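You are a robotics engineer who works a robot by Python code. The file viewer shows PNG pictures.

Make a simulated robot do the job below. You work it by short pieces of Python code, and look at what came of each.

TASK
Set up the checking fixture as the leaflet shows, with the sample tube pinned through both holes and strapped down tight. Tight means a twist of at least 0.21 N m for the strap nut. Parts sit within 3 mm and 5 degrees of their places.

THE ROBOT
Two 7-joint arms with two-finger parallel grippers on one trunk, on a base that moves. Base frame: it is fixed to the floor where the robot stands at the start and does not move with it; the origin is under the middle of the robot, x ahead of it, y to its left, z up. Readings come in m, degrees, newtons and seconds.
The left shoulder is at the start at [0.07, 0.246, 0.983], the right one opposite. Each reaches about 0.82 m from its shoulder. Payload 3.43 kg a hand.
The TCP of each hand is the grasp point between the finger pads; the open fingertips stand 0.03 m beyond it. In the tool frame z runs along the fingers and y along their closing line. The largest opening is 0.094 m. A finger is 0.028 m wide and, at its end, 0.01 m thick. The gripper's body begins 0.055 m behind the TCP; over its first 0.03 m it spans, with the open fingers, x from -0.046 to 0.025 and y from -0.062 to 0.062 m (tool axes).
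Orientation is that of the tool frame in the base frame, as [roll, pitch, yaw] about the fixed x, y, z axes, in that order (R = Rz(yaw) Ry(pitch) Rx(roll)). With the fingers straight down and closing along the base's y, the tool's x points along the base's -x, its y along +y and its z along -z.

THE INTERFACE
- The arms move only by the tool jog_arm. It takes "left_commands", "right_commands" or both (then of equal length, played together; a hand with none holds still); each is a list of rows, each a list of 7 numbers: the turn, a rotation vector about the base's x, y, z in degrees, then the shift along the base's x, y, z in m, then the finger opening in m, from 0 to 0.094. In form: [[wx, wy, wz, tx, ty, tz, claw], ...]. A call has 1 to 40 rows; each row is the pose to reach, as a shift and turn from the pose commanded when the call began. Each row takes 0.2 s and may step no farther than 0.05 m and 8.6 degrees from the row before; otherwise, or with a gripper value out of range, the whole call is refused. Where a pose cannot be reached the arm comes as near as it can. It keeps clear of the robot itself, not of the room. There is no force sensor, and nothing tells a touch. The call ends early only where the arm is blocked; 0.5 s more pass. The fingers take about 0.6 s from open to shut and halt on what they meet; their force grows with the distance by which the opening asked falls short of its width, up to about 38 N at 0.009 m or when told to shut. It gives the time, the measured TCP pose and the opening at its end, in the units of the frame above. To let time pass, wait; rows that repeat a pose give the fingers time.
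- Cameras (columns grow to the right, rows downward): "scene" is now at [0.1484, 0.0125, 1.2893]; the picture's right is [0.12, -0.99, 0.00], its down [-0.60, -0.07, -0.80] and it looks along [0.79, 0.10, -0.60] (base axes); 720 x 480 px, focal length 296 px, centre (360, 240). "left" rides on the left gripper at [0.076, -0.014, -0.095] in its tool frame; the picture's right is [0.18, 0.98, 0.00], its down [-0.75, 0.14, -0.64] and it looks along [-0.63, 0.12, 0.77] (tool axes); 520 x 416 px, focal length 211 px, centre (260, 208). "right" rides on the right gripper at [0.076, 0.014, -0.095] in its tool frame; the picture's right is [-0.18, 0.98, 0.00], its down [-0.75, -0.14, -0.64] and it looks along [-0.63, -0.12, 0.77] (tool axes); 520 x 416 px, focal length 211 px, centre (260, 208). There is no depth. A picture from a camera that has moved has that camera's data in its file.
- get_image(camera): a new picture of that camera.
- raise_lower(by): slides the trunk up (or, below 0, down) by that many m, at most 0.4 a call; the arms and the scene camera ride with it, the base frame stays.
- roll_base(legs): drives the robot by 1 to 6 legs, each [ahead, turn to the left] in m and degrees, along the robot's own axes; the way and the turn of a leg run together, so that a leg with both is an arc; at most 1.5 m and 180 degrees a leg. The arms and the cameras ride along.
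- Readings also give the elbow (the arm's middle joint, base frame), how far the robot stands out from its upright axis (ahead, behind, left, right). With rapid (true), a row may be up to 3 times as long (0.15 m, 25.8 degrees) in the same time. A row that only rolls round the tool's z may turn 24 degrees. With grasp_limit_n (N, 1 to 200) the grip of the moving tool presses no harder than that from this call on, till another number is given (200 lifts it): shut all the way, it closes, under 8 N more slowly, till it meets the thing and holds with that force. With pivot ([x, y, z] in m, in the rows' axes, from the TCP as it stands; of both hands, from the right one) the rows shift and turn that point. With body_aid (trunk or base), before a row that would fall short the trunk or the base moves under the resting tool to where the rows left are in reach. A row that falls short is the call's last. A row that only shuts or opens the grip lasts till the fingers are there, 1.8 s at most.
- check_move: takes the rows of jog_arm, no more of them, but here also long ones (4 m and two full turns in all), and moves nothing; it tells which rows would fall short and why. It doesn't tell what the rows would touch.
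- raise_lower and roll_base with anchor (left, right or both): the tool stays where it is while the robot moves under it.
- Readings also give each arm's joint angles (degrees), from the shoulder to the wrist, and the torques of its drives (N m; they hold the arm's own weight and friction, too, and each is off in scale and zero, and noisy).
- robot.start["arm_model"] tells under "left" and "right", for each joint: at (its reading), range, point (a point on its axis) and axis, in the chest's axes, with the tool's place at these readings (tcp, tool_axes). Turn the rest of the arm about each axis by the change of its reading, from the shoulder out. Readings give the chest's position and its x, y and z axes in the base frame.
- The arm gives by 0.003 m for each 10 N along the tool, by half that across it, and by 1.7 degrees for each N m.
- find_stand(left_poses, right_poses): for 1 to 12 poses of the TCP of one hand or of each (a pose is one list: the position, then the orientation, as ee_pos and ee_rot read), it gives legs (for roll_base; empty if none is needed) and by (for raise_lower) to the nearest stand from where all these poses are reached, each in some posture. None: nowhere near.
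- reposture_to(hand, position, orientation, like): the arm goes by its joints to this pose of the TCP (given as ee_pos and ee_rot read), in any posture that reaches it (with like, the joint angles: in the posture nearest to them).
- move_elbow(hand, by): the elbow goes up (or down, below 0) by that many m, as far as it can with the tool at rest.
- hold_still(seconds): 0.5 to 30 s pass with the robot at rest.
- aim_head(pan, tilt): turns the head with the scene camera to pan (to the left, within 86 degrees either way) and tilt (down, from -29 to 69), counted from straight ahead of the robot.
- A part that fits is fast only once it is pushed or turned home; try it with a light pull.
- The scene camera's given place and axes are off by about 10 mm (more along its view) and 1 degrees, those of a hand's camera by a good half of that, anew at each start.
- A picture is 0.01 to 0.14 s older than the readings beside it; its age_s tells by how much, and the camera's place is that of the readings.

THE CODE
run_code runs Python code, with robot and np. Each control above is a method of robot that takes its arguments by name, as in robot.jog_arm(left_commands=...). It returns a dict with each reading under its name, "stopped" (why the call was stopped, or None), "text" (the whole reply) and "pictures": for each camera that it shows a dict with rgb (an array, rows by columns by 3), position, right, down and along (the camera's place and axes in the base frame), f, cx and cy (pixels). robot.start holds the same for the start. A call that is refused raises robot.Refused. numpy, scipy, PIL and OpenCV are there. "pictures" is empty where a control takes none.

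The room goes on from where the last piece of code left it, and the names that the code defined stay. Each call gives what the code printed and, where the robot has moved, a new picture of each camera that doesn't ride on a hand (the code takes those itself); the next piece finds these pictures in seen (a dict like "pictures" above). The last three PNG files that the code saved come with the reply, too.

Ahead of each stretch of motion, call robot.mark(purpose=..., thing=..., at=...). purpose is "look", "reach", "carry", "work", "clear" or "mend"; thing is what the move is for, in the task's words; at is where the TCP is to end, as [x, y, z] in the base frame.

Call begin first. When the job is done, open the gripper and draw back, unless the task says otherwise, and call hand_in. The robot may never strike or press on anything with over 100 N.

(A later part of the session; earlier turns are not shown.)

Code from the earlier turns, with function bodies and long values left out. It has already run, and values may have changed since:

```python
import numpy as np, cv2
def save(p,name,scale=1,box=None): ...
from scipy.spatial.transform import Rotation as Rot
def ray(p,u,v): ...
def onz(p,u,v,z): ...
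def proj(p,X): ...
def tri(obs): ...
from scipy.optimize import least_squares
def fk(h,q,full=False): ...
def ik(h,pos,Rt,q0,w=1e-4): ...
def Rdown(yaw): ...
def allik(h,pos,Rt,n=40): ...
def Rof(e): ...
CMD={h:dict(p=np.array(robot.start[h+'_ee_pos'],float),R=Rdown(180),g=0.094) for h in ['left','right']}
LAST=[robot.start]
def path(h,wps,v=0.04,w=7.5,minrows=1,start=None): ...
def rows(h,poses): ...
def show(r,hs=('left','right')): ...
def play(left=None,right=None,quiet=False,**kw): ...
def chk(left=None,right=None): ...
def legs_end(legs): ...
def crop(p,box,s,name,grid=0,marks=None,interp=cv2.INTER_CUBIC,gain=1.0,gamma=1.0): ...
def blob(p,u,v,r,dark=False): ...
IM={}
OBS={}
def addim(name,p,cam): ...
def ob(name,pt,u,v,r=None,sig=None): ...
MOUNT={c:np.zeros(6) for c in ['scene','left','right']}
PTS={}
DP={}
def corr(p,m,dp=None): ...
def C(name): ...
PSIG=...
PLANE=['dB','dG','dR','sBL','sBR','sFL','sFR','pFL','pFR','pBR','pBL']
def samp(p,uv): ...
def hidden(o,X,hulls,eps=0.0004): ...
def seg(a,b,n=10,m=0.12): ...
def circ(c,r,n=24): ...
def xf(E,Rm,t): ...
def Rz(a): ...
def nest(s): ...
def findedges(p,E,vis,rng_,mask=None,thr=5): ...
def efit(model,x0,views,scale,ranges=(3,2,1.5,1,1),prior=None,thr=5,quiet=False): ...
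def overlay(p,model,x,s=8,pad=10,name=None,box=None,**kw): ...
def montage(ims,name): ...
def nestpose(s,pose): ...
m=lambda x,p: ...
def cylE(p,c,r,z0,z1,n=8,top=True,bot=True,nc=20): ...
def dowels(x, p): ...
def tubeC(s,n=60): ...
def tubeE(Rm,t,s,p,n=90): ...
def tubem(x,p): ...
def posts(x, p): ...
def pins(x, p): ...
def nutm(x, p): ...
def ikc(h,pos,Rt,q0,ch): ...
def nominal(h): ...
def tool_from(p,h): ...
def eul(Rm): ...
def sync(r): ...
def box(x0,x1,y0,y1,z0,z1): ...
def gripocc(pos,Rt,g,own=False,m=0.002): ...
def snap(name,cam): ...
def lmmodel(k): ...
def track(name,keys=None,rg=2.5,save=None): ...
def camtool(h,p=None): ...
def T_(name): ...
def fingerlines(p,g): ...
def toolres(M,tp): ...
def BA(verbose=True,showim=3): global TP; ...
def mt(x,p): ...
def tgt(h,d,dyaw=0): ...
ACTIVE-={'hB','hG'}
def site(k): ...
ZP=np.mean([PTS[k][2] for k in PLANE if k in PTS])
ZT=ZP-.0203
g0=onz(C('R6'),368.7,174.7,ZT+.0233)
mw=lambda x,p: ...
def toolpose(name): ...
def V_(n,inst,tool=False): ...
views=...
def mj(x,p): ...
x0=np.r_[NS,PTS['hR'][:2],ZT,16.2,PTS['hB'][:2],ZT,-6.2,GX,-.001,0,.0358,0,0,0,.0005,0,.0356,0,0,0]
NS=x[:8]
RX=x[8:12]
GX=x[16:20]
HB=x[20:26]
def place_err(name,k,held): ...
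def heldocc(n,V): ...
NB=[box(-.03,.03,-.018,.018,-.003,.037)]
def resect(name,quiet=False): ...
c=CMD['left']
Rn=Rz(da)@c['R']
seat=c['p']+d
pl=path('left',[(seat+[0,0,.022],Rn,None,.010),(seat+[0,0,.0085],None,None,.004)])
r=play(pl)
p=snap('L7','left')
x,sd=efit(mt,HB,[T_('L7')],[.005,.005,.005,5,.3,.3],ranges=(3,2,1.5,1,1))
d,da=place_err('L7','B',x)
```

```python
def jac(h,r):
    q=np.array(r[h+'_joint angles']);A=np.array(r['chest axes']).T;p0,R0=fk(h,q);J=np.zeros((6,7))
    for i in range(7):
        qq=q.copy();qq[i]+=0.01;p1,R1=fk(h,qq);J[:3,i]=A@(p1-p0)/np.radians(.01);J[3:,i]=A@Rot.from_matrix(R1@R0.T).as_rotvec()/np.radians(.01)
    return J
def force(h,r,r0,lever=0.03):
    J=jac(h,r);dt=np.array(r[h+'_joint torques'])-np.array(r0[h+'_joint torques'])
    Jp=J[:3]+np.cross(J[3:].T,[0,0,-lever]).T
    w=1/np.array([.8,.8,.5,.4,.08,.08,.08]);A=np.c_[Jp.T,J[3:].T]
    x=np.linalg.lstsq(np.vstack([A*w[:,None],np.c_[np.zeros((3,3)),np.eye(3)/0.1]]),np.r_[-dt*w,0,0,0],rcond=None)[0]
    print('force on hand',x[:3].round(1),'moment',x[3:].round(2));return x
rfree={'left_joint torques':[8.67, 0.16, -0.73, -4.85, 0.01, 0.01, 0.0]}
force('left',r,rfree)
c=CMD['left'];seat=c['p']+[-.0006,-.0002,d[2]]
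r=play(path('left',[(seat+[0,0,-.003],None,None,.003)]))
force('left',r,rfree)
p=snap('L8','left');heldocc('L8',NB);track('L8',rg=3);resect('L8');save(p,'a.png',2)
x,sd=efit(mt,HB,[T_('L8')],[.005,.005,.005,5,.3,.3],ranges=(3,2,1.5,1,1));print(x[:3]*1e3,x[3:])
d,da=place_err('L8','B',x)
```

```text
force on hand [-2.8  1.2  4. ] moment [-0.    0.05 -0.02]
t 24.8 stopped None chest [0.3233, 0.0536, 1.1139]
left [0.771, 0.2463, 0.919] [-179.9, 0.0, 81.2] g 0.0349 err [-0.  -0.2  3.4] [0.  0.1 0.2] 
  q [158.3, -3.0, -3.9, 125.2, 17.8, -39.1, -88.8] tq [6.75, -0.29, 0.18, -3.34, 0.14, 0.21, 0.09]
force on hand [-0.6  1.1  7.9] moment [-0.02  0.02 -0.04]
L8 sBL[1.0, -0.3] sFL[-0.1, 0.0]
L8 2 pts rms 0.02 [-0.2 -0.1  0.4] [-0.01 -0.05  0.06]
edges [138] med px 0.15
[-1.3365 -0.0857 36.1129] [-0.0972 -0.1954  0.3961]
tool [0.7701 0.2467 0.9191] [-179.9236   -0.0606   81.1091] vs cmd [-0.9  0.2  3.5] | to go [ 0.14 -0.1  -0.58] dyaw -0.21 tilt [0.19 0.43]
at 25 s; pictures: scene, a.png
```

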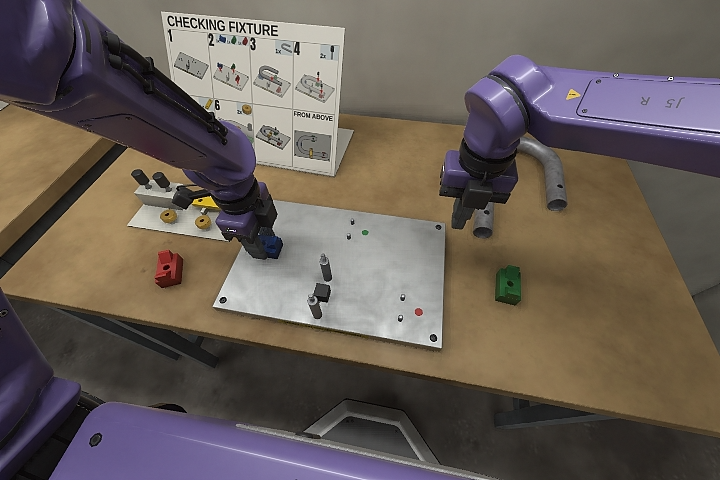

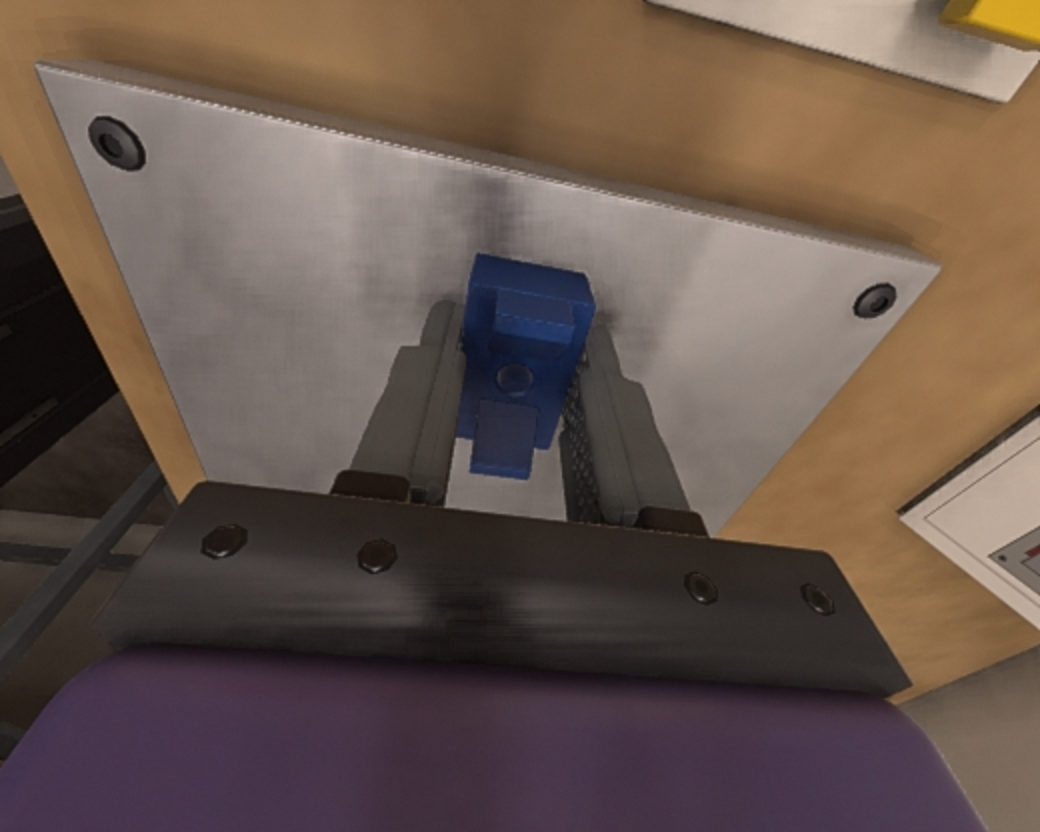

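```python
def nestcheck(n,h,k,held):
    p=snap(n,h);heldocc(n,NB);track(n,rg=3);resect(n)
    x,sd=efit(mt,held,[T_(n)],[.005,.005,.005,5,.3,.3],ranges=(3,2,1.5,1,1));print(x[:3]*1e3,x[3:])
    return place_err(n,k,x)+(x,)
robot.mark(purpose='work',thing='blue nest',at=seat.tolist())
r=play(path('left',[(seat+[0,0,-.006],None,None,.003)]));force('left',r,rfree)
nestcheck('L9','left','B',HB)
r=play(path('left',[(seat+[0,0,.0025],None,None,.004)]));force('left',r,rfree)
nestcheck('L10','left','B',HB);
```

```text
t 25.4 stopped None chest [0.3223, 0.0545, 1.1149]
left [0.771, 0.2463, 0.919] [180.0, 0.0, 81.2] g 0.0349 err [-0.  -0.2  6.4] [0.  0.  0.2] 
  q [158.1, -3.0, -3.9, 125.0, 17.8, -39.1, -88.7] tq [4.68, 0.96, 2.07, -1.99, 0.39, 0.22, -0.07]
force on hand [-0.3  4.3 14.7] moment [-0.03  0.02  0.08]
L9 sBL[1.0, -0.3] sFL[-0.2, -0.0]
L9 2 pts rms 0.02 [-0.2 -0.1  0.4] [-0.01 -0.04  0.06]
edges [137] med px 0.18
[-1.3532 -0.1054 36.0786] [-0.0915 -0.155   0.3712]
tool [0.7701 0.2468 0.9191] [-179.9624   -0.0754   81.1274] vs cmd [-0.9  0.2  6.5] | to go [ 0.13 -0.11 -0.62] dyaw -0.22 tilt [0.18 0.42]
t 26.5 stopped None chest [0.3251, 0.0528, 1.1124]
left [0.7708, 0.2457, 0.9214] [-179.8, -0.1, 81.3] g 0.0349 err [-0.2 -0.8  0.3] [0.1 0.2 0.3] 
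  q [159.0, -3.9, -4.0, 125.3, 19.0, -39.9, -89.1] tq [9.44, -0.03, 0.48, -4.94, 0.27, 0.24, 0.06]
force on hand [-0.6  2.3  0.5] moment [-0.02  0.02 -0.02]
L10 sBL[-0.8, 0.2] sFL[0.7, 0.8]
L10 2 pts rms 0.01 [ 0.1 -0.1 -0.5] [ 0.01 -0.    0.02]
edges [139] med px 0.16
[-1.3342 -0.1351 36.0532] [-0.152  -0.179   0.3193]
tool [0.77   0.2467 0.9211] [-179.8674   -0.1829   81.1853] vs cmd [-1.   0.2 -0. ] | to go [ 0.3  -0.16 -2.65] dyaw -0.34 tilt [0.12 0.49]
at 26 s; pictures: scene
```

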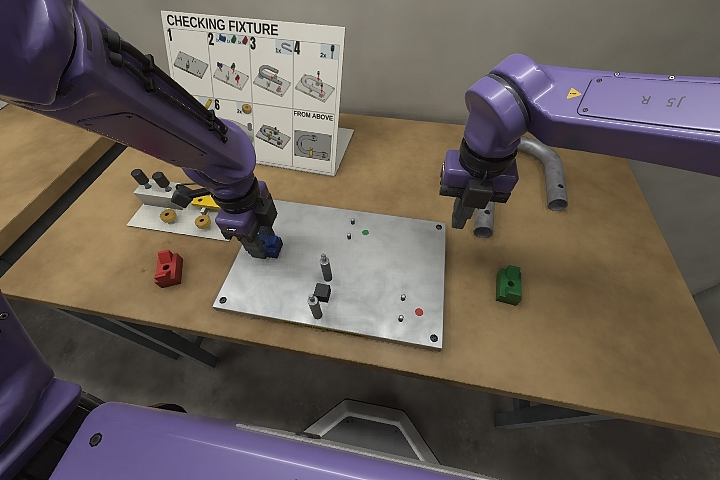

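```python
robot.mark(purpose='clear',thing='blue nest',at=(seat+[0,0,.05]).tolist())
s0_=seat+[0,0,-.0003]
pl=path('left',[(s0_,None,None,.003)]);pl+=[(s0_,pl[-1][1],.056)]*3
pl+=path('left',[(seat+[0,0,.05],None,None,.025)],start=pl[-1])
r=play(pl,quiet=True)
hr=np.r_[RX[:2]+[.001,0],0.958];hg=np.r_[GX[:2]+[.0012,-.0008],0.957]
pl=path('left',[((.76,.33,.985),Rdown(135),None),(hr,Rdown(196.1),None)])
pr=path('right',[(hg+[.01,.015,.01],Rdown(-14),.056,.02),(hg,Rdown(-15.3),None,.01)])
chk(pl,pr)
robot.mark(purpose='mend',thing='green nest (left hand reaches for the red nest)',at=hg.tolist())
r=play(pl,pr)
ACTIVE-={'wBa','wBb'}
for n,c in [('L11','left'),('R11','right'),('S11','scene')]:
    p=snap(n,c);track(n,rg=3)
    if c!='scene':
        x,sd=efit(mt,[0,0,.096,0,0,0],[T_(n)],[.005,.005,.005,5,.1,.1],ranges=(4,3,2,1.5,1,1));print(n,x[:3]*1e3,x[3:]);IM[n]['fit']=x;save(p,n+'.png',2)
```

```text
16 rows: every row is in reach
t 32.2 stopped None chest [0.3248, 0.052, 1.1125]
left [0.724, 0.4279, 0.958] [-179.9, 0.1, -164.0] g 0.0562 err [-1.7  1.   0. ] [-0.1 -0.1 -0.1] 
  q [156.7, -9.9, -41.9, 128.4, 46.8, -52.1, -23.6] tq [7.03, -3.0, -3.58, -3.87, 0.05, 0.04, 0.05]
right [0.7036, -0.2136, 0.9579] [179.9, 0.1, -15.2] g 0.0566 err [0.6 0.5 0.9] [-0.1  0.1  0.1] 
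  q [128.1, 55.8, 55.1, 123.4, 78.6, 92.7, 38.1] tq [12.99, -3.04, 7.8, -3.28, 0.01, 0.02, -0.12]
L11 hR[0.7, 0.6] sBL[0.9, 1.1]
edges [187] med px 0.18
L11 [ 0.3148 -0.2531 95.5604] [-0.4031 -0.0001 -0.006 ]
R11 wRa[-1.6, -0.1]
edges [194] med px 0.19
R11 [-1.1977 -0.2886 94.7134] [-0.0924  0.0372  0.3535]
S11 P1[-0.0, -0.2] P2[-0.0, -0.2] dB[-1.0, 1.8] dG[-0.0, -0.1] dR[-0.0, -0.2] hR[-0.2, -0.2] n2[0.1, -0.1] sBL[0.0, -0.1] sBR[0.0, -0.1] sFL[-0.1, -0.2] sFR[-0.0, -0.2] st1[-0.2, -0.0] st2[-0.1, -0.1] wGa[-0.0, -0.2] wGb[0.1, -0.4] wRa[0.1, -0.2] wRb[0.0, -0.5]
at 32 s; pictures: scene, L11.png, R11.png
```

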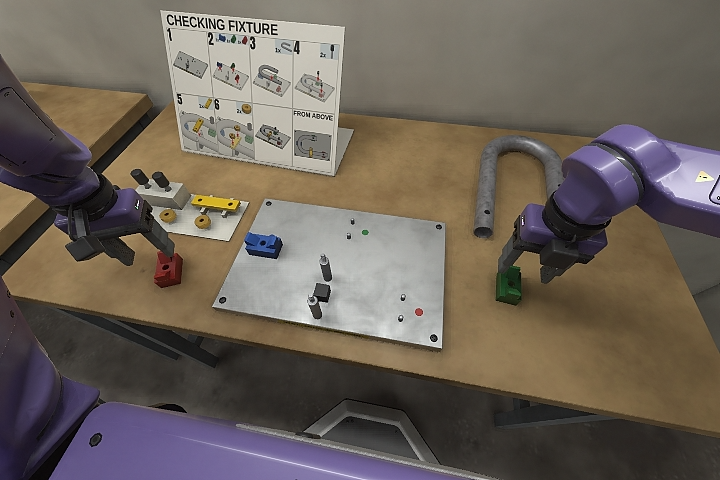

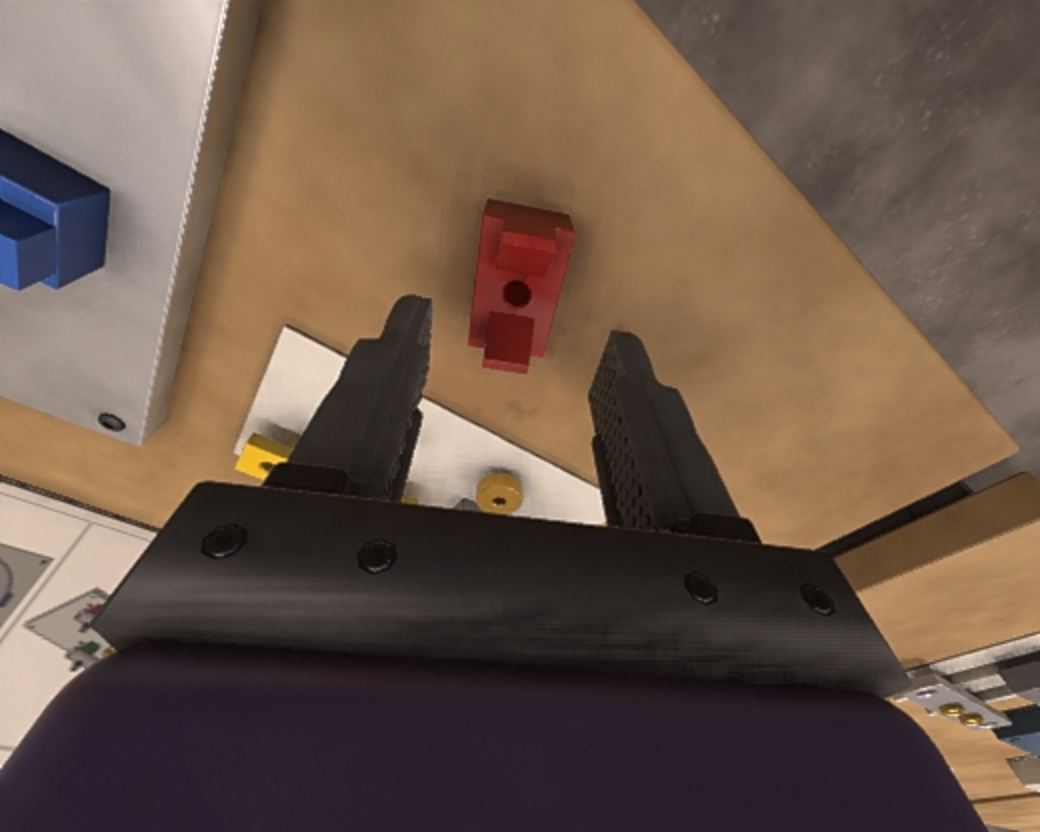

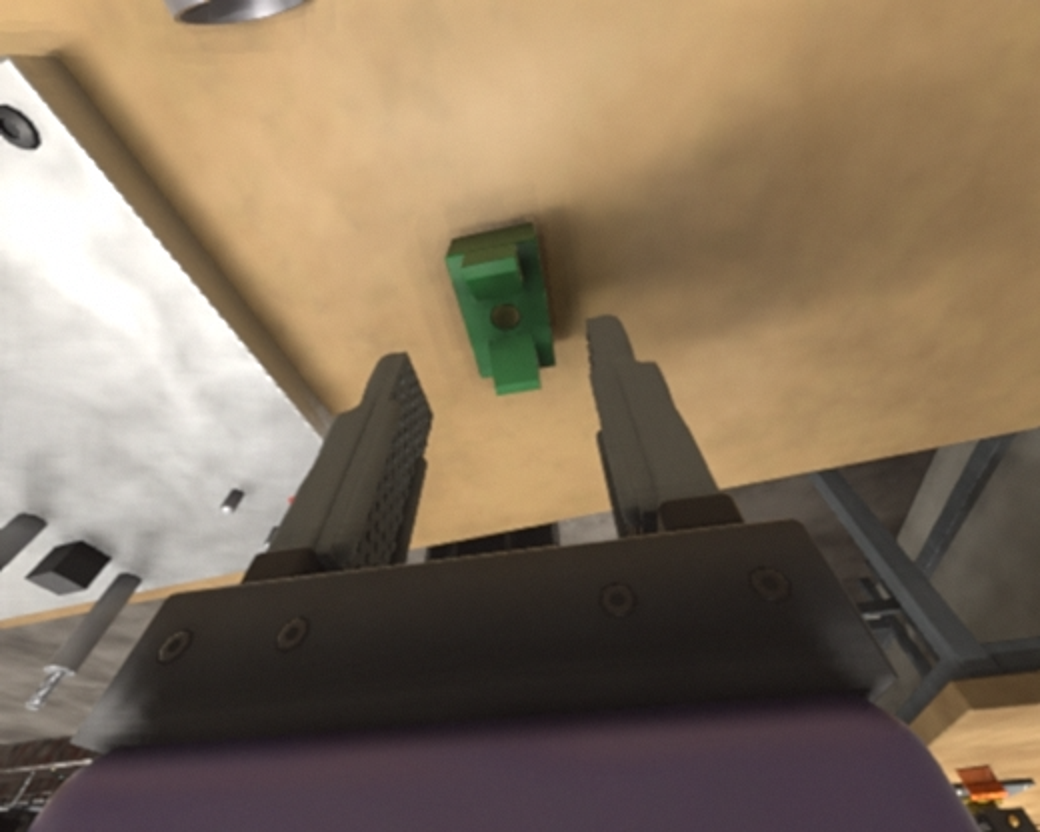

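```python
OBS['S11'].pop('dB',None);ACTIVE-={'dB','hR'}
fl,fr=IM['L11']['fit'],IM['R11']['fit']
gl,Rl=tgt('left',[fl[0]+.0008,fl[1],fl[2]-.0335],0.3);gr,Rr=tgt('right',[fr[0]+.0008,fr[1],fr[2]-.0335],0.1)
pl=path('left',[(gl,Rl,None)],v=0.016);pr=path('right',[(gr,Rr,None)],v=0.016)
pl+=[(gl,Rl,0.056),(gl,Rl,0.0),(gl,Rl,0.0)];pr+=[(gr,Rr,0.056),(gr,Rr,0.0),(gr,Rr,0.0)]
robot.mark(purpose='mend',thing='green nest (left hand grips the red nest)',at=gr.tolist())
r=play(pl,pr)
assert abs(r['right_grip_width']-.035)<.002
cG,aG=site('G');hg=np.r_[cG[:2]+[.0005,-.0008],ZP+.0335+.047]
pr=path('right',[(gr+[0,0,.035],None,None,.015),(gr+[.015,.03,.066],None,None,.022),(hg+[-.008,-.02,.004],Rdown(-9.3),None,.032),(hg,None,None,.015)])
chk(right=pr)
robot.mark(purpose='carry',thing='green nest',at=[*cG[:2].tolist(),ZP+.0335])
r=play(right=pr);rfreeR=r
p=snap('R12','right');heldocc('R12',NB);track('R12',rg=4);save(p,'a.png',2)
snap('S12','scene');track('S12')
```

```text
t 34.1 stopped None chest [0.3245, 0.0519, 1.1125]
left [0.7229, 0.4261, 0.8979] [179.9, 0.3, -163.5] g 0.0351 err [-1.8 -0.2  2. ] [ 0.2 -0.3  0.1] 
  q [150.1, -2.6, -37.8, 129.0, 47.7, -38.9, -30.3] tq [8.12, -3.0, -3.01, -3.29, -0.02, -0.03, 0.02]
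right [0.7011, -0.2136, 0.8956] [179.9, 0.0, -15.2] g 0.0358 err [-1.6  0.1 -0.2] [-0.1  0.  -0. ] 
  q [120.8, 54.9, 52.0, 123.7, 73.9, 84.1, 43.7] tq [13.22, -1.92, 7.49, -2.03, -0.11, -0.06, -0.07]
15 rows: every row is in reach
t 37.6 stopped None chest [0.3248, 0.0522, 1.1125]
right [0.8209, 0.0811, 0.961] [179.8, 0.0, -9.3] g 0.0358 err [ 1.2  1.5 -1.7] [-0.2  0.   0. ] 
  q [110.9, -5.1, 70.5, 70.0, 89.0, 94.2, 40.7] tq [17.5, 4.13, 7.87, -4.31, -0.05, -0.07, -0.08]
R12 dG[0.6, -0.3] sBL[-0.8, -0.2] sBR[0.8, -0.4] wGa[0.5, -0.1] wRa[0.7, -0.2]
S12 P1[-0.0, -0.1] P2[-0.0, -0.1] dG[0.1, -0.1] dR[-0.1, -0.2] n2[0.0, -0.0] sBL[0.0, -0.0] sBR[-0.0, -0.1] sFL[-0.1, -0.1] sFR[0.0, -0.0] st1[-0.2, -0.0] st2[-0.1, -0.1] wGa[1.3, -3.7] wGb[0.1, -0.5] wRa[0.1, -0.1] wRb[-0.0, -0.1]
at 38 s; pictures: scene, a.png
```

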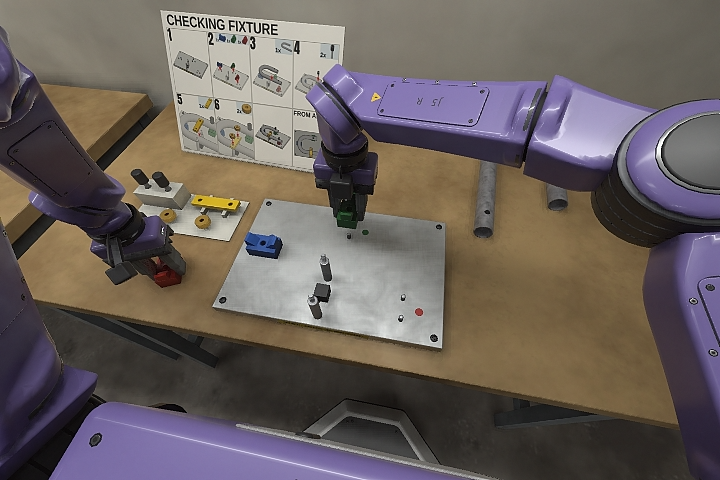

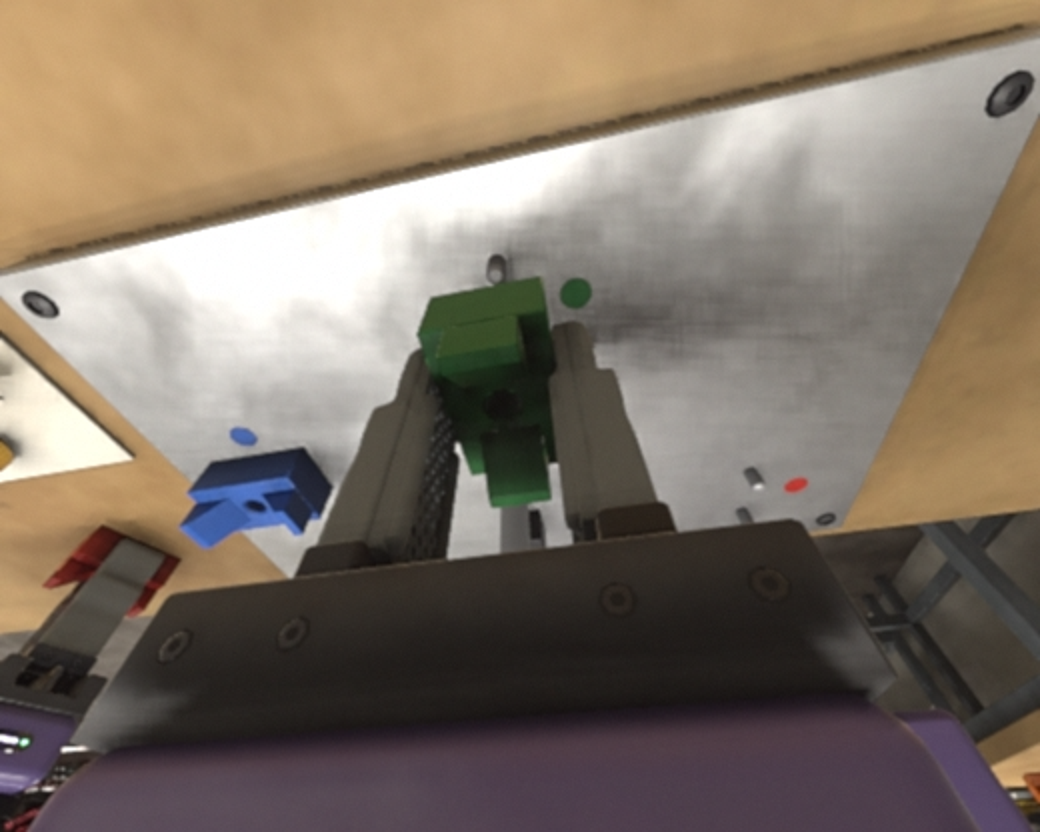

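```python
for k in ['wGa','wGb']: OBS['S12'].pop(k,None)
ob('R12','dB',121.7,218.3,9,0.25);ob('R12','dR',398,242.5,8,0.3);ob('R12','trBR',66.7,229)
for n in ['L7','L8','L9','L10','S6','S12']: OBS[n]={}
BA(['wGa','wGb'])
x,sd=efit(mt,[-.001,0,.0335,0,0,0],[T_('R12')],[.005,.005,.005,5,.3,.3],ranges=(4,3,2,1.5,1,1));print(x[:3]*1e3,x[3:]);HG=x
overlay(T_('R12'),mt,x,s=6,name='a.png',gamma=.7)
d,da=place_err('R12','G',HG)
x,sd=efit(mw,np.r_[site('B')[0],site('B')[1]],[C('R12'),C('S11')],[.005,.005,.003,10],ranges=(3,2,1.5,1,1));print('blue',x,site('B'));BX=x
```

```text
scene [-0.5  6.5 18.3] [-0.39 -0.75  0.14] sd [1.  1.3 1. ] [0.1  0.08 0.06]
left [0.6 1.4 0.9] [-0.31  0.24 -0.06] sd [0.2 0.7 1. ] [0.11 0.08 0.06]
right [ 5.  -3.1  1.4] [0.68 0.21 0.67] sd [0.2 0.7 1. ] [0.09 0.07 0.06]
tool [ 24.4 -66.2  39.8  21.9  13.5   1.4  28.3] rms 0.66
S2 rms 0.31 [-0.2 -0.4 -0. ] [ 0.01  0.01 -0.02] {'trBR': [-2.3, 0.2]}
L2 rms 0.35 [0.  0.3 0.6] [-0.02 -0.03  0.04] {'trBR': [-1.4, -1.4]}
L6 rms 0.47 [ 0.1 -0.  -0.3] [-0.01  0.01 -0.04] {'trBR': [-1.7, -0.2]}
R11 rms 0.08 [0.8 0.1 0.5] [-0.    0.07 -0.01] {}
S11 rms 0.09 [0.  0.3 0.1] [ 0.01 -0.    0.  ] {}
R12 rms 29.56 [-0.4 -0.1  0.1] [ 0.02 -0.01  0.06] {'trBR': [-91.6, -74.8]}
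wGa [0.8382 0.0772 0.8817] [0.4 0.4 1.1]
wGb [0.8007 0.0834 0.8818] [0.4 0.4 1.1]
edges [128] med px 0.17
[-0.7622  0.3074 33.5013] [0.2241 0.1979 0.3098]
tool [0.8203 0.081  0.9612] [179.6811   0.045   -9.2701] vs cmd [ 0.5  1.4 -1.5] | to go [  0.07  -0.3  -45.93] dyaw 0.18 tilt [ 0.24 -0.16]
edges [159, 197] med px 0.19
blue [ 0.7698  0.2455  0.882  80.4362] (array([0.7702, 0.2454, 0.8819]), np.float64(80.99682561743083))
at 38 s; pictures: a.png
```

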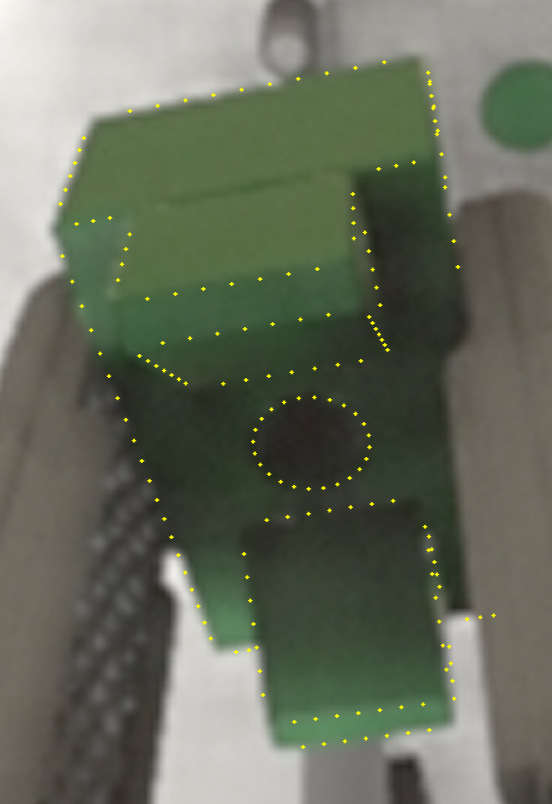

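```python
OBS['R12']['trFR']=OBS['R12'].pop('trBR');BA(False,1)
ZP=np.mean([PTS[k][2] for k in PLANE if k in PTS]);ZT=ZP-.020
x,sd=efit(mt,HG,[T_('R12')],[.005,.005,.005,5,.3,.3],ranges=(2,1.5,1,1));HG=x
d,da=place_err('R12','G',HG)
c=CMD['right'];Rn=Rz(da)@c['R'];seat=c['p']+d
robot.mark(purpose='carry',thing='green nest',at=seat.tolist())
r=play(right=path('right',[(seat+[0,0,.02],Rn,None,.010),(seat+[0,0,.0085],None,None,.004)]))
force('right',r,rfreeR)
d,da,x=nestcheck('R13','right','G',HG)
if abs(d[2])<.0105:
    seat=CMD['right']['p']+[d[0]*.5,d[1]*.5,d[2]]
    r=play(right=path('right',[(seat+[0,0,-.003],None,None,.0035)]));force('right',r,rfreeR)
    d,da,x=nestcheck('R14','right','G',HG)
```

```text
scene [-0.6  7.5 19.6] [-0.42 -0.74  0.17] sd [1.  1.2 1. ] [0.1  0.08 0.06]
left [0.7 0.8 2.3] [-0.22  0.2  -0.02] sd [0.2 0.5 0.9] [0.11 0.08 0.06]
right [ 5.  -3.6  2.8] [0.73 0.22 0.68] sd [0.2 0.5 0.9] [0.09 0.07 0.06]
tool [ 24.3 -64.9  39.5  21.7  13.4   1.2  29.2] rms 0.59
R12 rms 0.13 [-0.6 -0.3  0.3] [0.02 0.03 0.06] {}
edges [128] med px 0.16
tool [0.8204 0.081  0.9609] [179.655    0.0511  -9.2439] vs cmd [ 0.6  1.4 -1.8] | to go [  0.16  -0.46 -45.79] dyaw 0.24 tilt [ 0.31 -0.17]
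t 39.1 stopped None chest [0.3247, 0.0521, 1.1125]
right [0.8204, 0.0811, 0.9255] [179.9, 0.0, -9.3] g 0.0358 err [0.5 2.  0.1] [-0.1  0.  -0.2] 
  q [107.2, -5.2, 69.0, 70.6, 87.5, 90.4, 43.2] tq [17.66, 3.22, 7.39, -4.48, -0.08, -0.08, -0.14]
force on hand [-0.1  0.1  0.6] moment [ 0.01 -0.01 -0.03]
R13 
numpy/_core/fromnumeric.py:3860: RuntimeWarning: Mean of empty slice.
  return _methods._mean(a, axis=axis, dtype=dtype,
numpy/_core/_methods.py:144: RuntimeWarning: invalid value encountered in scalar divide
  ret = ret.dtype.type(ret / rcount)
R13 0 pts rms nan [0. 0. 0.] [0. 0. 0.]
edges [142] med px 0.20
[-1.0474  0.1894 35.182 ] [0.3378 0.1217 0.642 ]
tool [0.8216 0.0802 0.9244] [179.7306  -0.0808  -9.2006] vs cmd [ 1.7  1.1 -1. ] | to go [-1.26  0.3  -9.07] dyaw 0.29 tilt [ 0.69 -0.26]
t 40.2 stopped None chest [0.3245, 0.052, 1.1126]
right [0.8197, 0.0801, 0.9163] [179.8, 0.0, -9.4] g 0.0358 err [0.4 0.8 2.9] [-0.2  0.  -0.3] 
  q [106.1, -5.2, 68.7, 70.8, 87.1, 89.3, 43.9] tq [14.83, 2.3, 5.62, -2.95, 0.13, 0.33, -0.16]
force on hand [1.8 1.1 6.3] moment [ 0.03  0.01 -0.05]
R14 
R14 0 pts rms nan [0. 0. 0.] [0. 0. 0.]
edges [133] med px 0.18
[-1.0982  0.1992 35.1594] [0.3381 0.1282 0.5619]
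tool [0.8192 0.0809 0.914 ] [179.9729  -0.0606  -9.2633] vs cmd [-0.1  1.6  0.7] | to go [ 1.22 -0.53  1.32] dyaw 0.36 tilt [ 0.63 -0.  ]
at 40 s; pictures: scene
```

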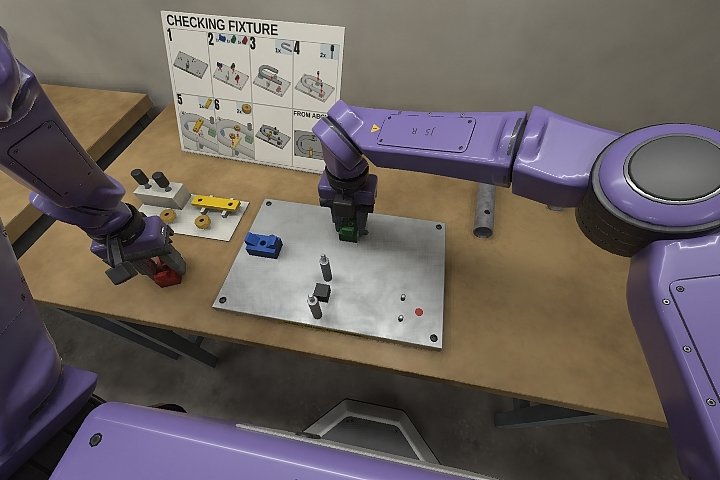

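```python
c=CMD['right'];s0_=c['p']+[0,0,.0028]
robot.mark(purpose='clear',thing='green nest',at=(s0_+[0,0,.05]).tolist())
pr=path('right',[(s0_,None,None,.003)]);pr+=[(s0_,pr[-1][1],.058)]*3
pr+=path('right',[(s0_+[0,0,.05],None,None,.025)],start=pr[-1])
r=play(right=pr,quiet=True)
x,sd=efit(mt,[-.001,0,.0345,0,0,0],[T_((snap('L12','left'),'L12')[1])],[.005,.005,.005,5,.3,.3],ranges=(4,3,2,1.5,1,1));print(x[:3]*1e3,x[3:]);HR=x
cR,aR=site('R');hr=np.r_[cR[:2]+[.001,0],ZP+HR[2]+.047]
pr=path('right',[((.85,0.0,1.0),None,None),((.93,-.235,1.0),Rdown(-15),None)])
pl=path('left',[(gl+[0,0,.03],None,None,.015),(gl+[-.005,-.04,.11],Rdown(191),None,.03),((.685,.22,1.022),Rdown(178),None,.035),((.66,.06,1.022),Rdown(170.8),None,.035),(hr+[0,.008,.02],None,None,.025),(hr,None,None,.012)])
chk(pl,pr)
robot.mark(purpose='carry',thing='red nest',at=[*cR[:2].tolist(),ZP+HR[2]])
r=play(pl,pr);rfreeL=r
ACTIVE-={'wGa','wGb'};ACTIVE|={'dB'}
p=snap('L13','left');heldocc('L13',NB);track('L13',rg=4);save(p,'a.png',2)
p=snap('R15','right');track('R15',rg=4);save(p,'b.png',2)
```

```text
edges [149] med px 0.19
[-1.7575 -0.3733 35.807 ] [0.0006 0.7732 0.3403]
20 rows: left hand would fall short: row 6, 7, 8, 9, 10, 11, 12, 13, 14, 15, 16, 17, 18, 19, 20 (row 6: the arm would meet the robot's body; short by 0.007 m and 1.0 degrees; another posture of the arm reaches the last pose; with body_aid the robot looks for a place from which the rows are in reach)
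t 44.4 stopped None chest [0.325, 0.0532, 1.1132]
left [0.7155, 0.3639, 1.0069] [-179.7, -0.1, -170.8] g 0.0351 err [ 62.7 378.   44. ] [-0.3  0.1 18.4] 
  q [169.5, -19.6, -32.7, 132.9, 45.2, -61.2, -15.1] tq [7.14, -1.09, -3.45, -4.82, 0.07, -0.15, 0.06]
right [0.8948, -0.1255, 0.9998] [179.8, 0.0, -12.3] g 0.0584 err [-35.2 109.5  -0.2] [-0.2  0.   2.7] 
  q [114.4, 16.7, 63.9, 68.7, 87.9, 99.5, 17.5] tq [20.17, 1.48, 7.14, -4.31, 0.01, 0.04, -0.08]
L13 (dB 0.6) sBL[-0.4, 0.5] sFL[-1.1, -0.3]
R15 dB[1.0, 0.7] sBL[1.3, 1.1] sBR[1.0, 1.0]
at 44 s; pictures: scene, a.png, b.png
```

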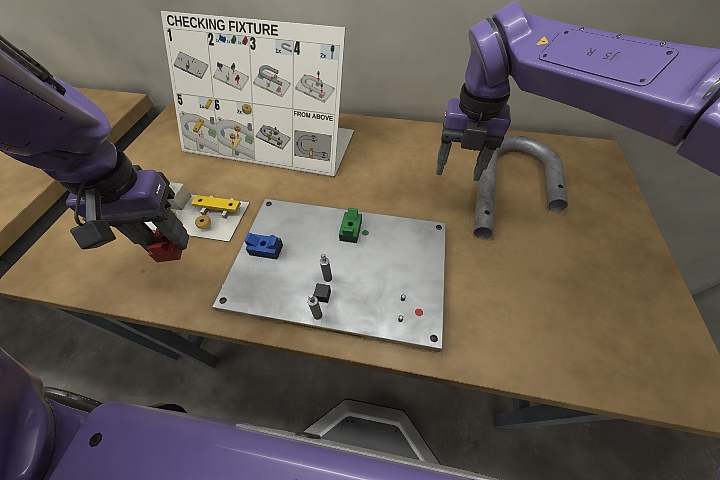

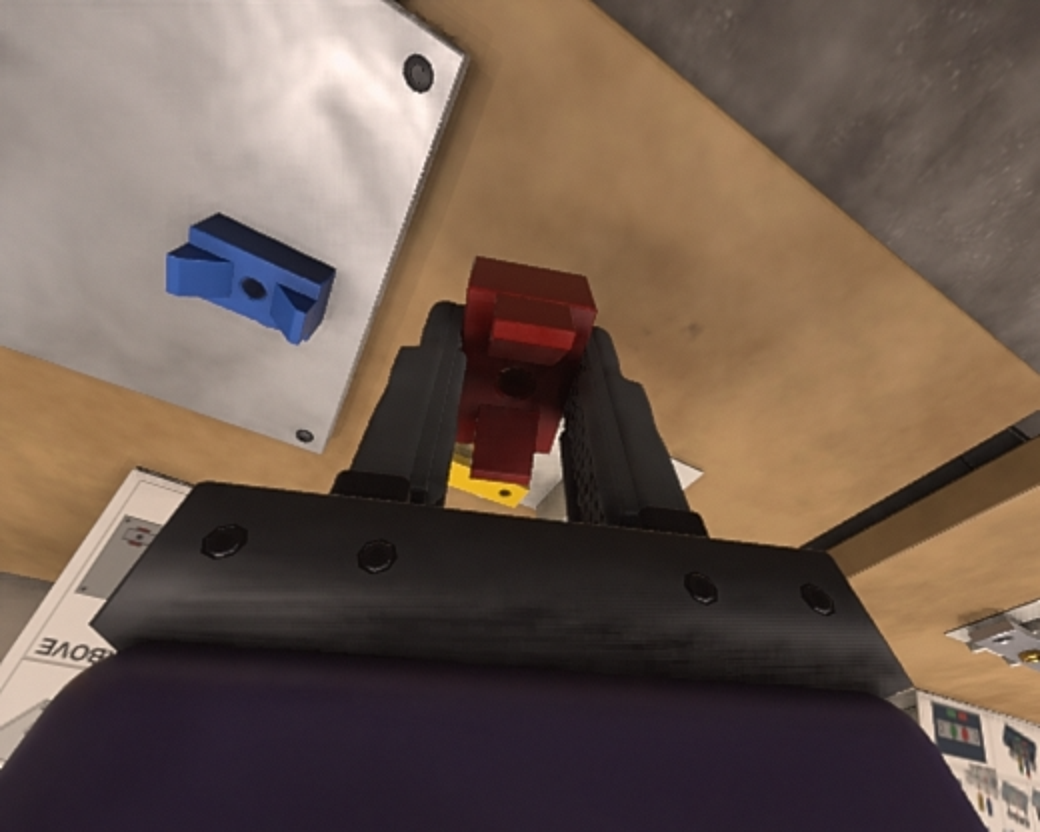

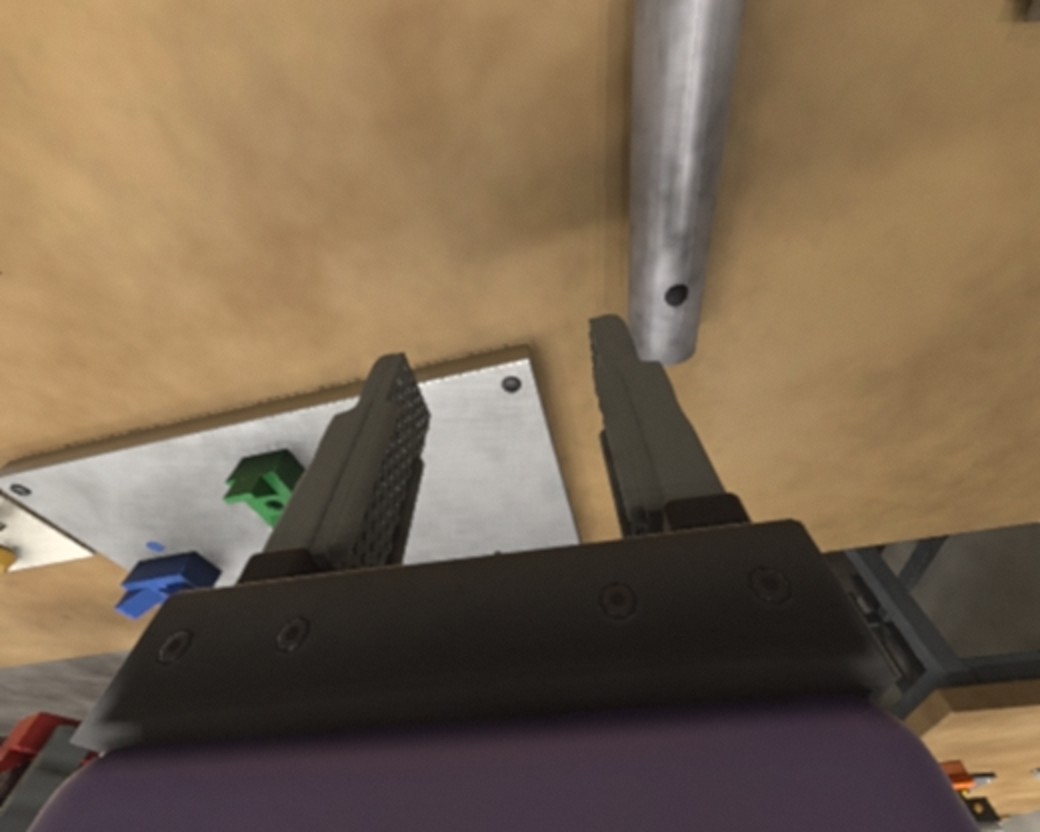

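```python
print(r['text'])
def resync(r=None,hs=('left','right')):
    r=r or LAST[0];LAST[0]=r
    for h in hs:
        a,b=tool_from(robot.get_image(camera=h)['pictures'][h],h)
        CMD[h]['p']=(a+np.array(r[h+'_ee_pos']))/2
        CMD[h]['R']=Rot.from_matrix([b,Rof(r[h+'_ee_rot'])]).mean().as_matrix()
        print(h,CMD[h]['p'],eul(CMD[h]['R']),r[h+'_joint angles'],'elbow',r[h+'_elbow'])
resync()
def ok(left=None,right=None):
    D={h:list(x) for h,x in [('left',left),('right',right)] if x}
    n=max(len(x) for x in D.values())
    for x in D.values(): x+= [x[-1]]*(n-len(x))
    t=robot.check_move(**{h+'_commands':rows(h,x[:40]) for h,x in D.items()})['text']
    if 'every row is in reach' not in t: print(n,'rows:',t);return False
    return True
def go(left=None,right=None,**kw):
    assert ok(left,right),'not in reach'
    return play(left,right,**kw)
def redpath(): return path('left',[((.70,.22,1.018),Rdown(178),None,.035),((.66,.06,1.018),Rdown(170.8),None,.035),(hr+[0,.008,.02],None,None,.025),(hr,None,None,.012)])
print(ok(redpath()))
q=np.array(r['left_joint angles']);CH=np.array(r['chest position']);CA=np.array(r['chest axes']).T
p0,R0=fk('left',q)
for dq in range(0,100,10):
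    qq=q.copy();qq[1]+=dq
    def f(z):
        z=np.r_[z[0],qq[1],z[1:]];p,T=fk('left',z);return np.r_[p-p0,.2*Rot.from_matrix(T@R0.T).as_rotvec()]
    s=least_squares(f,np.delete(q if dq==0 else z_,1));z_=np.r_[s.x[0],qq[1],s.x[1:]]
    print(z_.round(0),(CH+CA@fk('left',z_,True)[2][3]).round(3),s.cost.round(6))
```

```text
clock: 44.4
left_ee_pos: [0.7155, 0.3639, 1.0069]
left_ee_rot: [-179.7, -0.1, -170.8]
left_grip_width: 0.0351
left_joint angles: [169.5, -19.6, -32.7, 132.9, 45.2, -61.2, -15.1]
left_joint torques: [7.14, -1.09, -3.45, -4.82, 0.07, -0.15, 0.06]
left_elbow: [0.4943, 0.1907, 1.3826]
left hand out of reach, approached as far as the arm can: row 6 (row 6: the arm would meet the robot's body; short by 0.006 m and 1.0 degrees)
right_ee_pos: [0.8948, -0.1255, 0.9998]
right_ee_rot: [179.8, 0.0, -12.3]
right_grip_width: 0.0584
right_joint angles: [114.4, 16.7, 63.9, 68.7, 87.9, 99.5, 17.5]
right_joint torques: [20.17, 1.48, 7.14, -4.31, 0.01, 0.04, -0.08]
right_elbow: [0.6069, -0.2991, 1.2185]
left joints allow a turn about the tool's z of: [150.0, 0.0]
right joints allow a turn about the tool's z of: [150.0, -190.0]
trunk travel left (down, up): [-0.693, 0.147]
robot x, y, heading: [0.3263, 0.05, -9.1]
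stands out: [0.694, 0.272, 0.429, 0.383]
chest position: [0.325, 0.0532, 1.1132]
chest axes: [[0.9879, -0.1549, -0.0004], [0.1549, 0.9879, -0.0005], [0.0004, 0.0005, 1.0]]
head pan, tilt: [9.9, 55.1]
left [0.7154 0.3634 1.0073] [-179.7168   -0.0283 -170.705 ] [169.5, -19.6, -32.7, 132.9, 45.2, -61.2, -15.1] elbow [0.4943, 0.1907, 1.3826]
right [ 0.8934 -0.1262  0.9998] [179.7937  -0.0095 -12.2743] [114.4, 16.7, 63.9, 68.7, 87.9, 99.5, 17.5] elbow [0.6069, -0.2991, 1.2185]
14 rows: left hand would fall short: row 1, 2, 3, 4, 5, 6, 7, 8, 9, 10, 11, 12, 13, 14 (row 1: the arm would meet the robot's body; short by 0.034 m and 3.0 degrees; another posture of the arm reaches the last pose; with body_aid the robot looks for a place from which the rows are in reach)
False
[170. -20. -33. 133.  45. -61. -15.] [0.494 0.193 1.382] 0.0
[176. -10. -28. 133.  30. -57.  -4.] [0.475 0.244 1.398] 0.0
[180.   0. -24. 133.  14. -55.   9.] [0.459 0.296 1.403] 0.0
[185.  10. -22. 133.   0. -57.  22.] [0.446 0.347 1.397] 0.0
[189.  20. -20. 133. -12. -61.  35.] [0.437 0.397 1.382] 0.0
[192.  30. -18. 133. -21. -67.  46.] [0.431 0.442 1.358] 0.0
[196.  40. -18. 133. -28. -75.  57.] [0.429 0.483 1.327] 0.0
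[201.  50. -18. 133. -32. -84.  66.] [0.431 0.518 1.289] 0.0
[207.  60. -20. 133. -35. -95.  75.] [0.437 0.545 1.245] 0.0
[ 217.   70.  -26.  133.  -36. -107.   84.] [0.446 0.564 1.197] 0.0
at 44 s; pictures: scene
```

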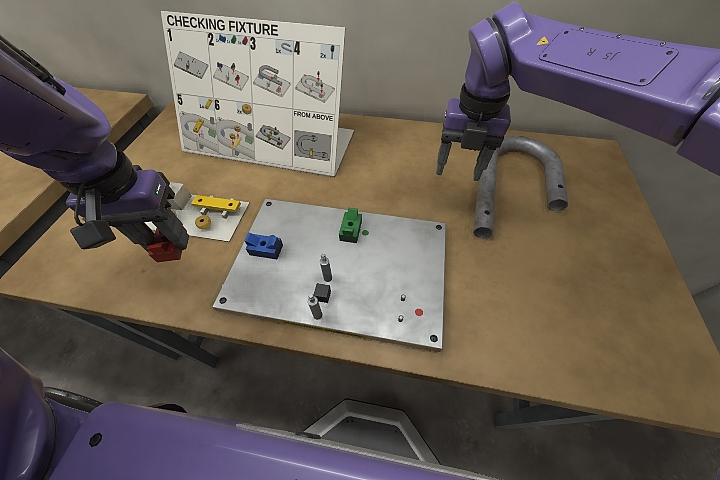

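```python
for via in [[(.78,.30,1.0),(.79,.18,1.0),(.76,.06,.995),(.69,-.005,.985)],[(.80,.33,.99),(.82,.2,.985),(.78,.06,.985),(.69,-.005,.98)],[(.85,.33,1.0),(.86,.2,1.0),(.8,.06,1.0),(.69,-.005,.98)]]:
  for y0 in [0,1]:
    ys=[182,174,170.8,170.8] if y0==0 else [165,150,150,165]
    pl=path('left',[(v,Rdown(y),None,.035) for v,y in zip(via,ys)]+[(hr,Rdown(170.8),None,.015)])
    print(via[0],y0,ok(pl))
def swing(h,pos,Rt,q0):
    pc=CA.T@(np.array(pos)-CH);Rc=CA.T@Rt;z_=ikc(h,pos,Rt,q0,CH)[0];q3=z_[2]
    for v in np.arange(q3,95,15):
        def f(z):
            z=np.r_[z[:2],v,z[2:]];p,T=fk(h,z);return np.r_[p-pc,.2*Rot.from_matrix(T@Rc.T).as_rotvec()]
        s=least_squares(f,np.delete(z_,2));z_=np.r_[s.x[:2],v,s.x[2:]]
        print(z_.round(0),(CH+CA@fk(h,z_,True)[2][3]).round(3),s.cost.round(6))
swing('left',(.80,.28,1.0),Rdown(178),q)
```

```text
(0.78, 0.3, 1.0) 0 True
(0.78, 0.3, 1.0) 1 True
(0.8, 0.33, 0.99) 0 True
(0.8, 0.33, 0.99) 1 True
(0.85, 0.33, 1.0) 0 True
(0.85, 0.33, 1.0) 1 True
[161. -21. -20. 118.  49. -64.  -9.] [0.532 0.175 1.363] 0.0
[167.   8.  -5. 118.   7. -58.  21.] [0.529 0.313 1.386] 0.0
[166.  38.  10. 118. -25. -72.  54.] [0.543 0.443 1.332] 0.0
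[158.  56.  25. 118. -36. -89.  71.] [0.558 0.5   1.264] 0.0
[ 146.   65.   40.  118.  -39. -100.   80.] [0.568 0.521 1.218] 0.0
[ 134.   69.   55.  118.  -40. -108.   85.] [0.574 0.529 1.187] 0.0
[ 120.   72.   70.  118.  -40. -114.   90.] [0.579 0.532 1.164] 0.0
[ 107.   72.   85.  118.  -40. -120.   93.] [0.583 0.532 1.143] 0.0
at 44 s; pictures: scene
```

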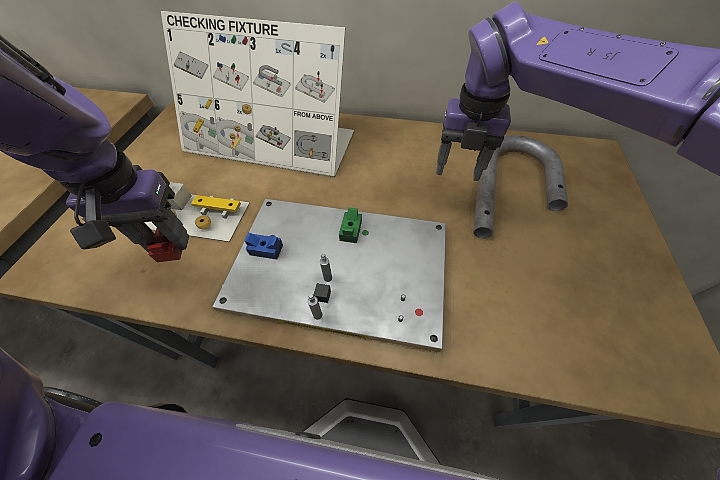

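```python
via=[(.78,.30,1.003),(.79,.18,1.003),(.76,.06,.998),(.69,-.005,.985)]
pl=path('left',[(v,Rdown(y),None,.033) for v,y in zip(via,[182,174,170.8,170.8])]+[(hr,Rdown(170.8),None,.015)])
pr=path('right',[((.93,-.235,1.0),Rdown(-15),None)],v=.025)
robot.mark(purpose='carry',thing='red nest',at=[*cR[:2].tolist(),ZP+HR[2]])
r=go(pl,pr);rfreeL=r
p=snap('L14','left');heldocc('L14',NB);track('L14',rg=4);save(p,'a.png',2)
p=snap('R16','right');track('R16',rg=4);save(p,'b.png',2)
```

```text
t 49.2 stopped None chest [0.3248, 0.0528, 1.1127]
left [0.6519, -0.0124, 0.9627] [179.5, 0.0, 171.2] g 0.0351 err [-0.9  1.7 -0.2] [ 0.5 -0.1  0.4] 
  q [158.6, -5.7, 47.0, 117.9, -3.5, -52.3, 72.4] tq [7.55, 5.57, 2.21, -5.12, -0.09, 0.07, -0.05]
right [0.9289, -0.2348, 1.0011] [-179.9, 0.3, -14.9] g 0.0584 err [-1.1  0.2  1.1] [0.2 0.3 0.1] 
  q [112.2, 20.5, 59.6, 55.2, 87.9, 102.6, 1.6] tq [20.57, -0.62, 6.33, -4.59, 0.0, -0.07, -0.1]
L14 P1[1.0, -0.0] P2[-1.0, -0.7] (dB 0.4) dR[0.8, 0.2] sFR[0.9, 0.3] wRb[0.7, -0.0]
R16 sBL[0.4, -0.6]
at 49 s; pictures: scene, a.png, b.png
```

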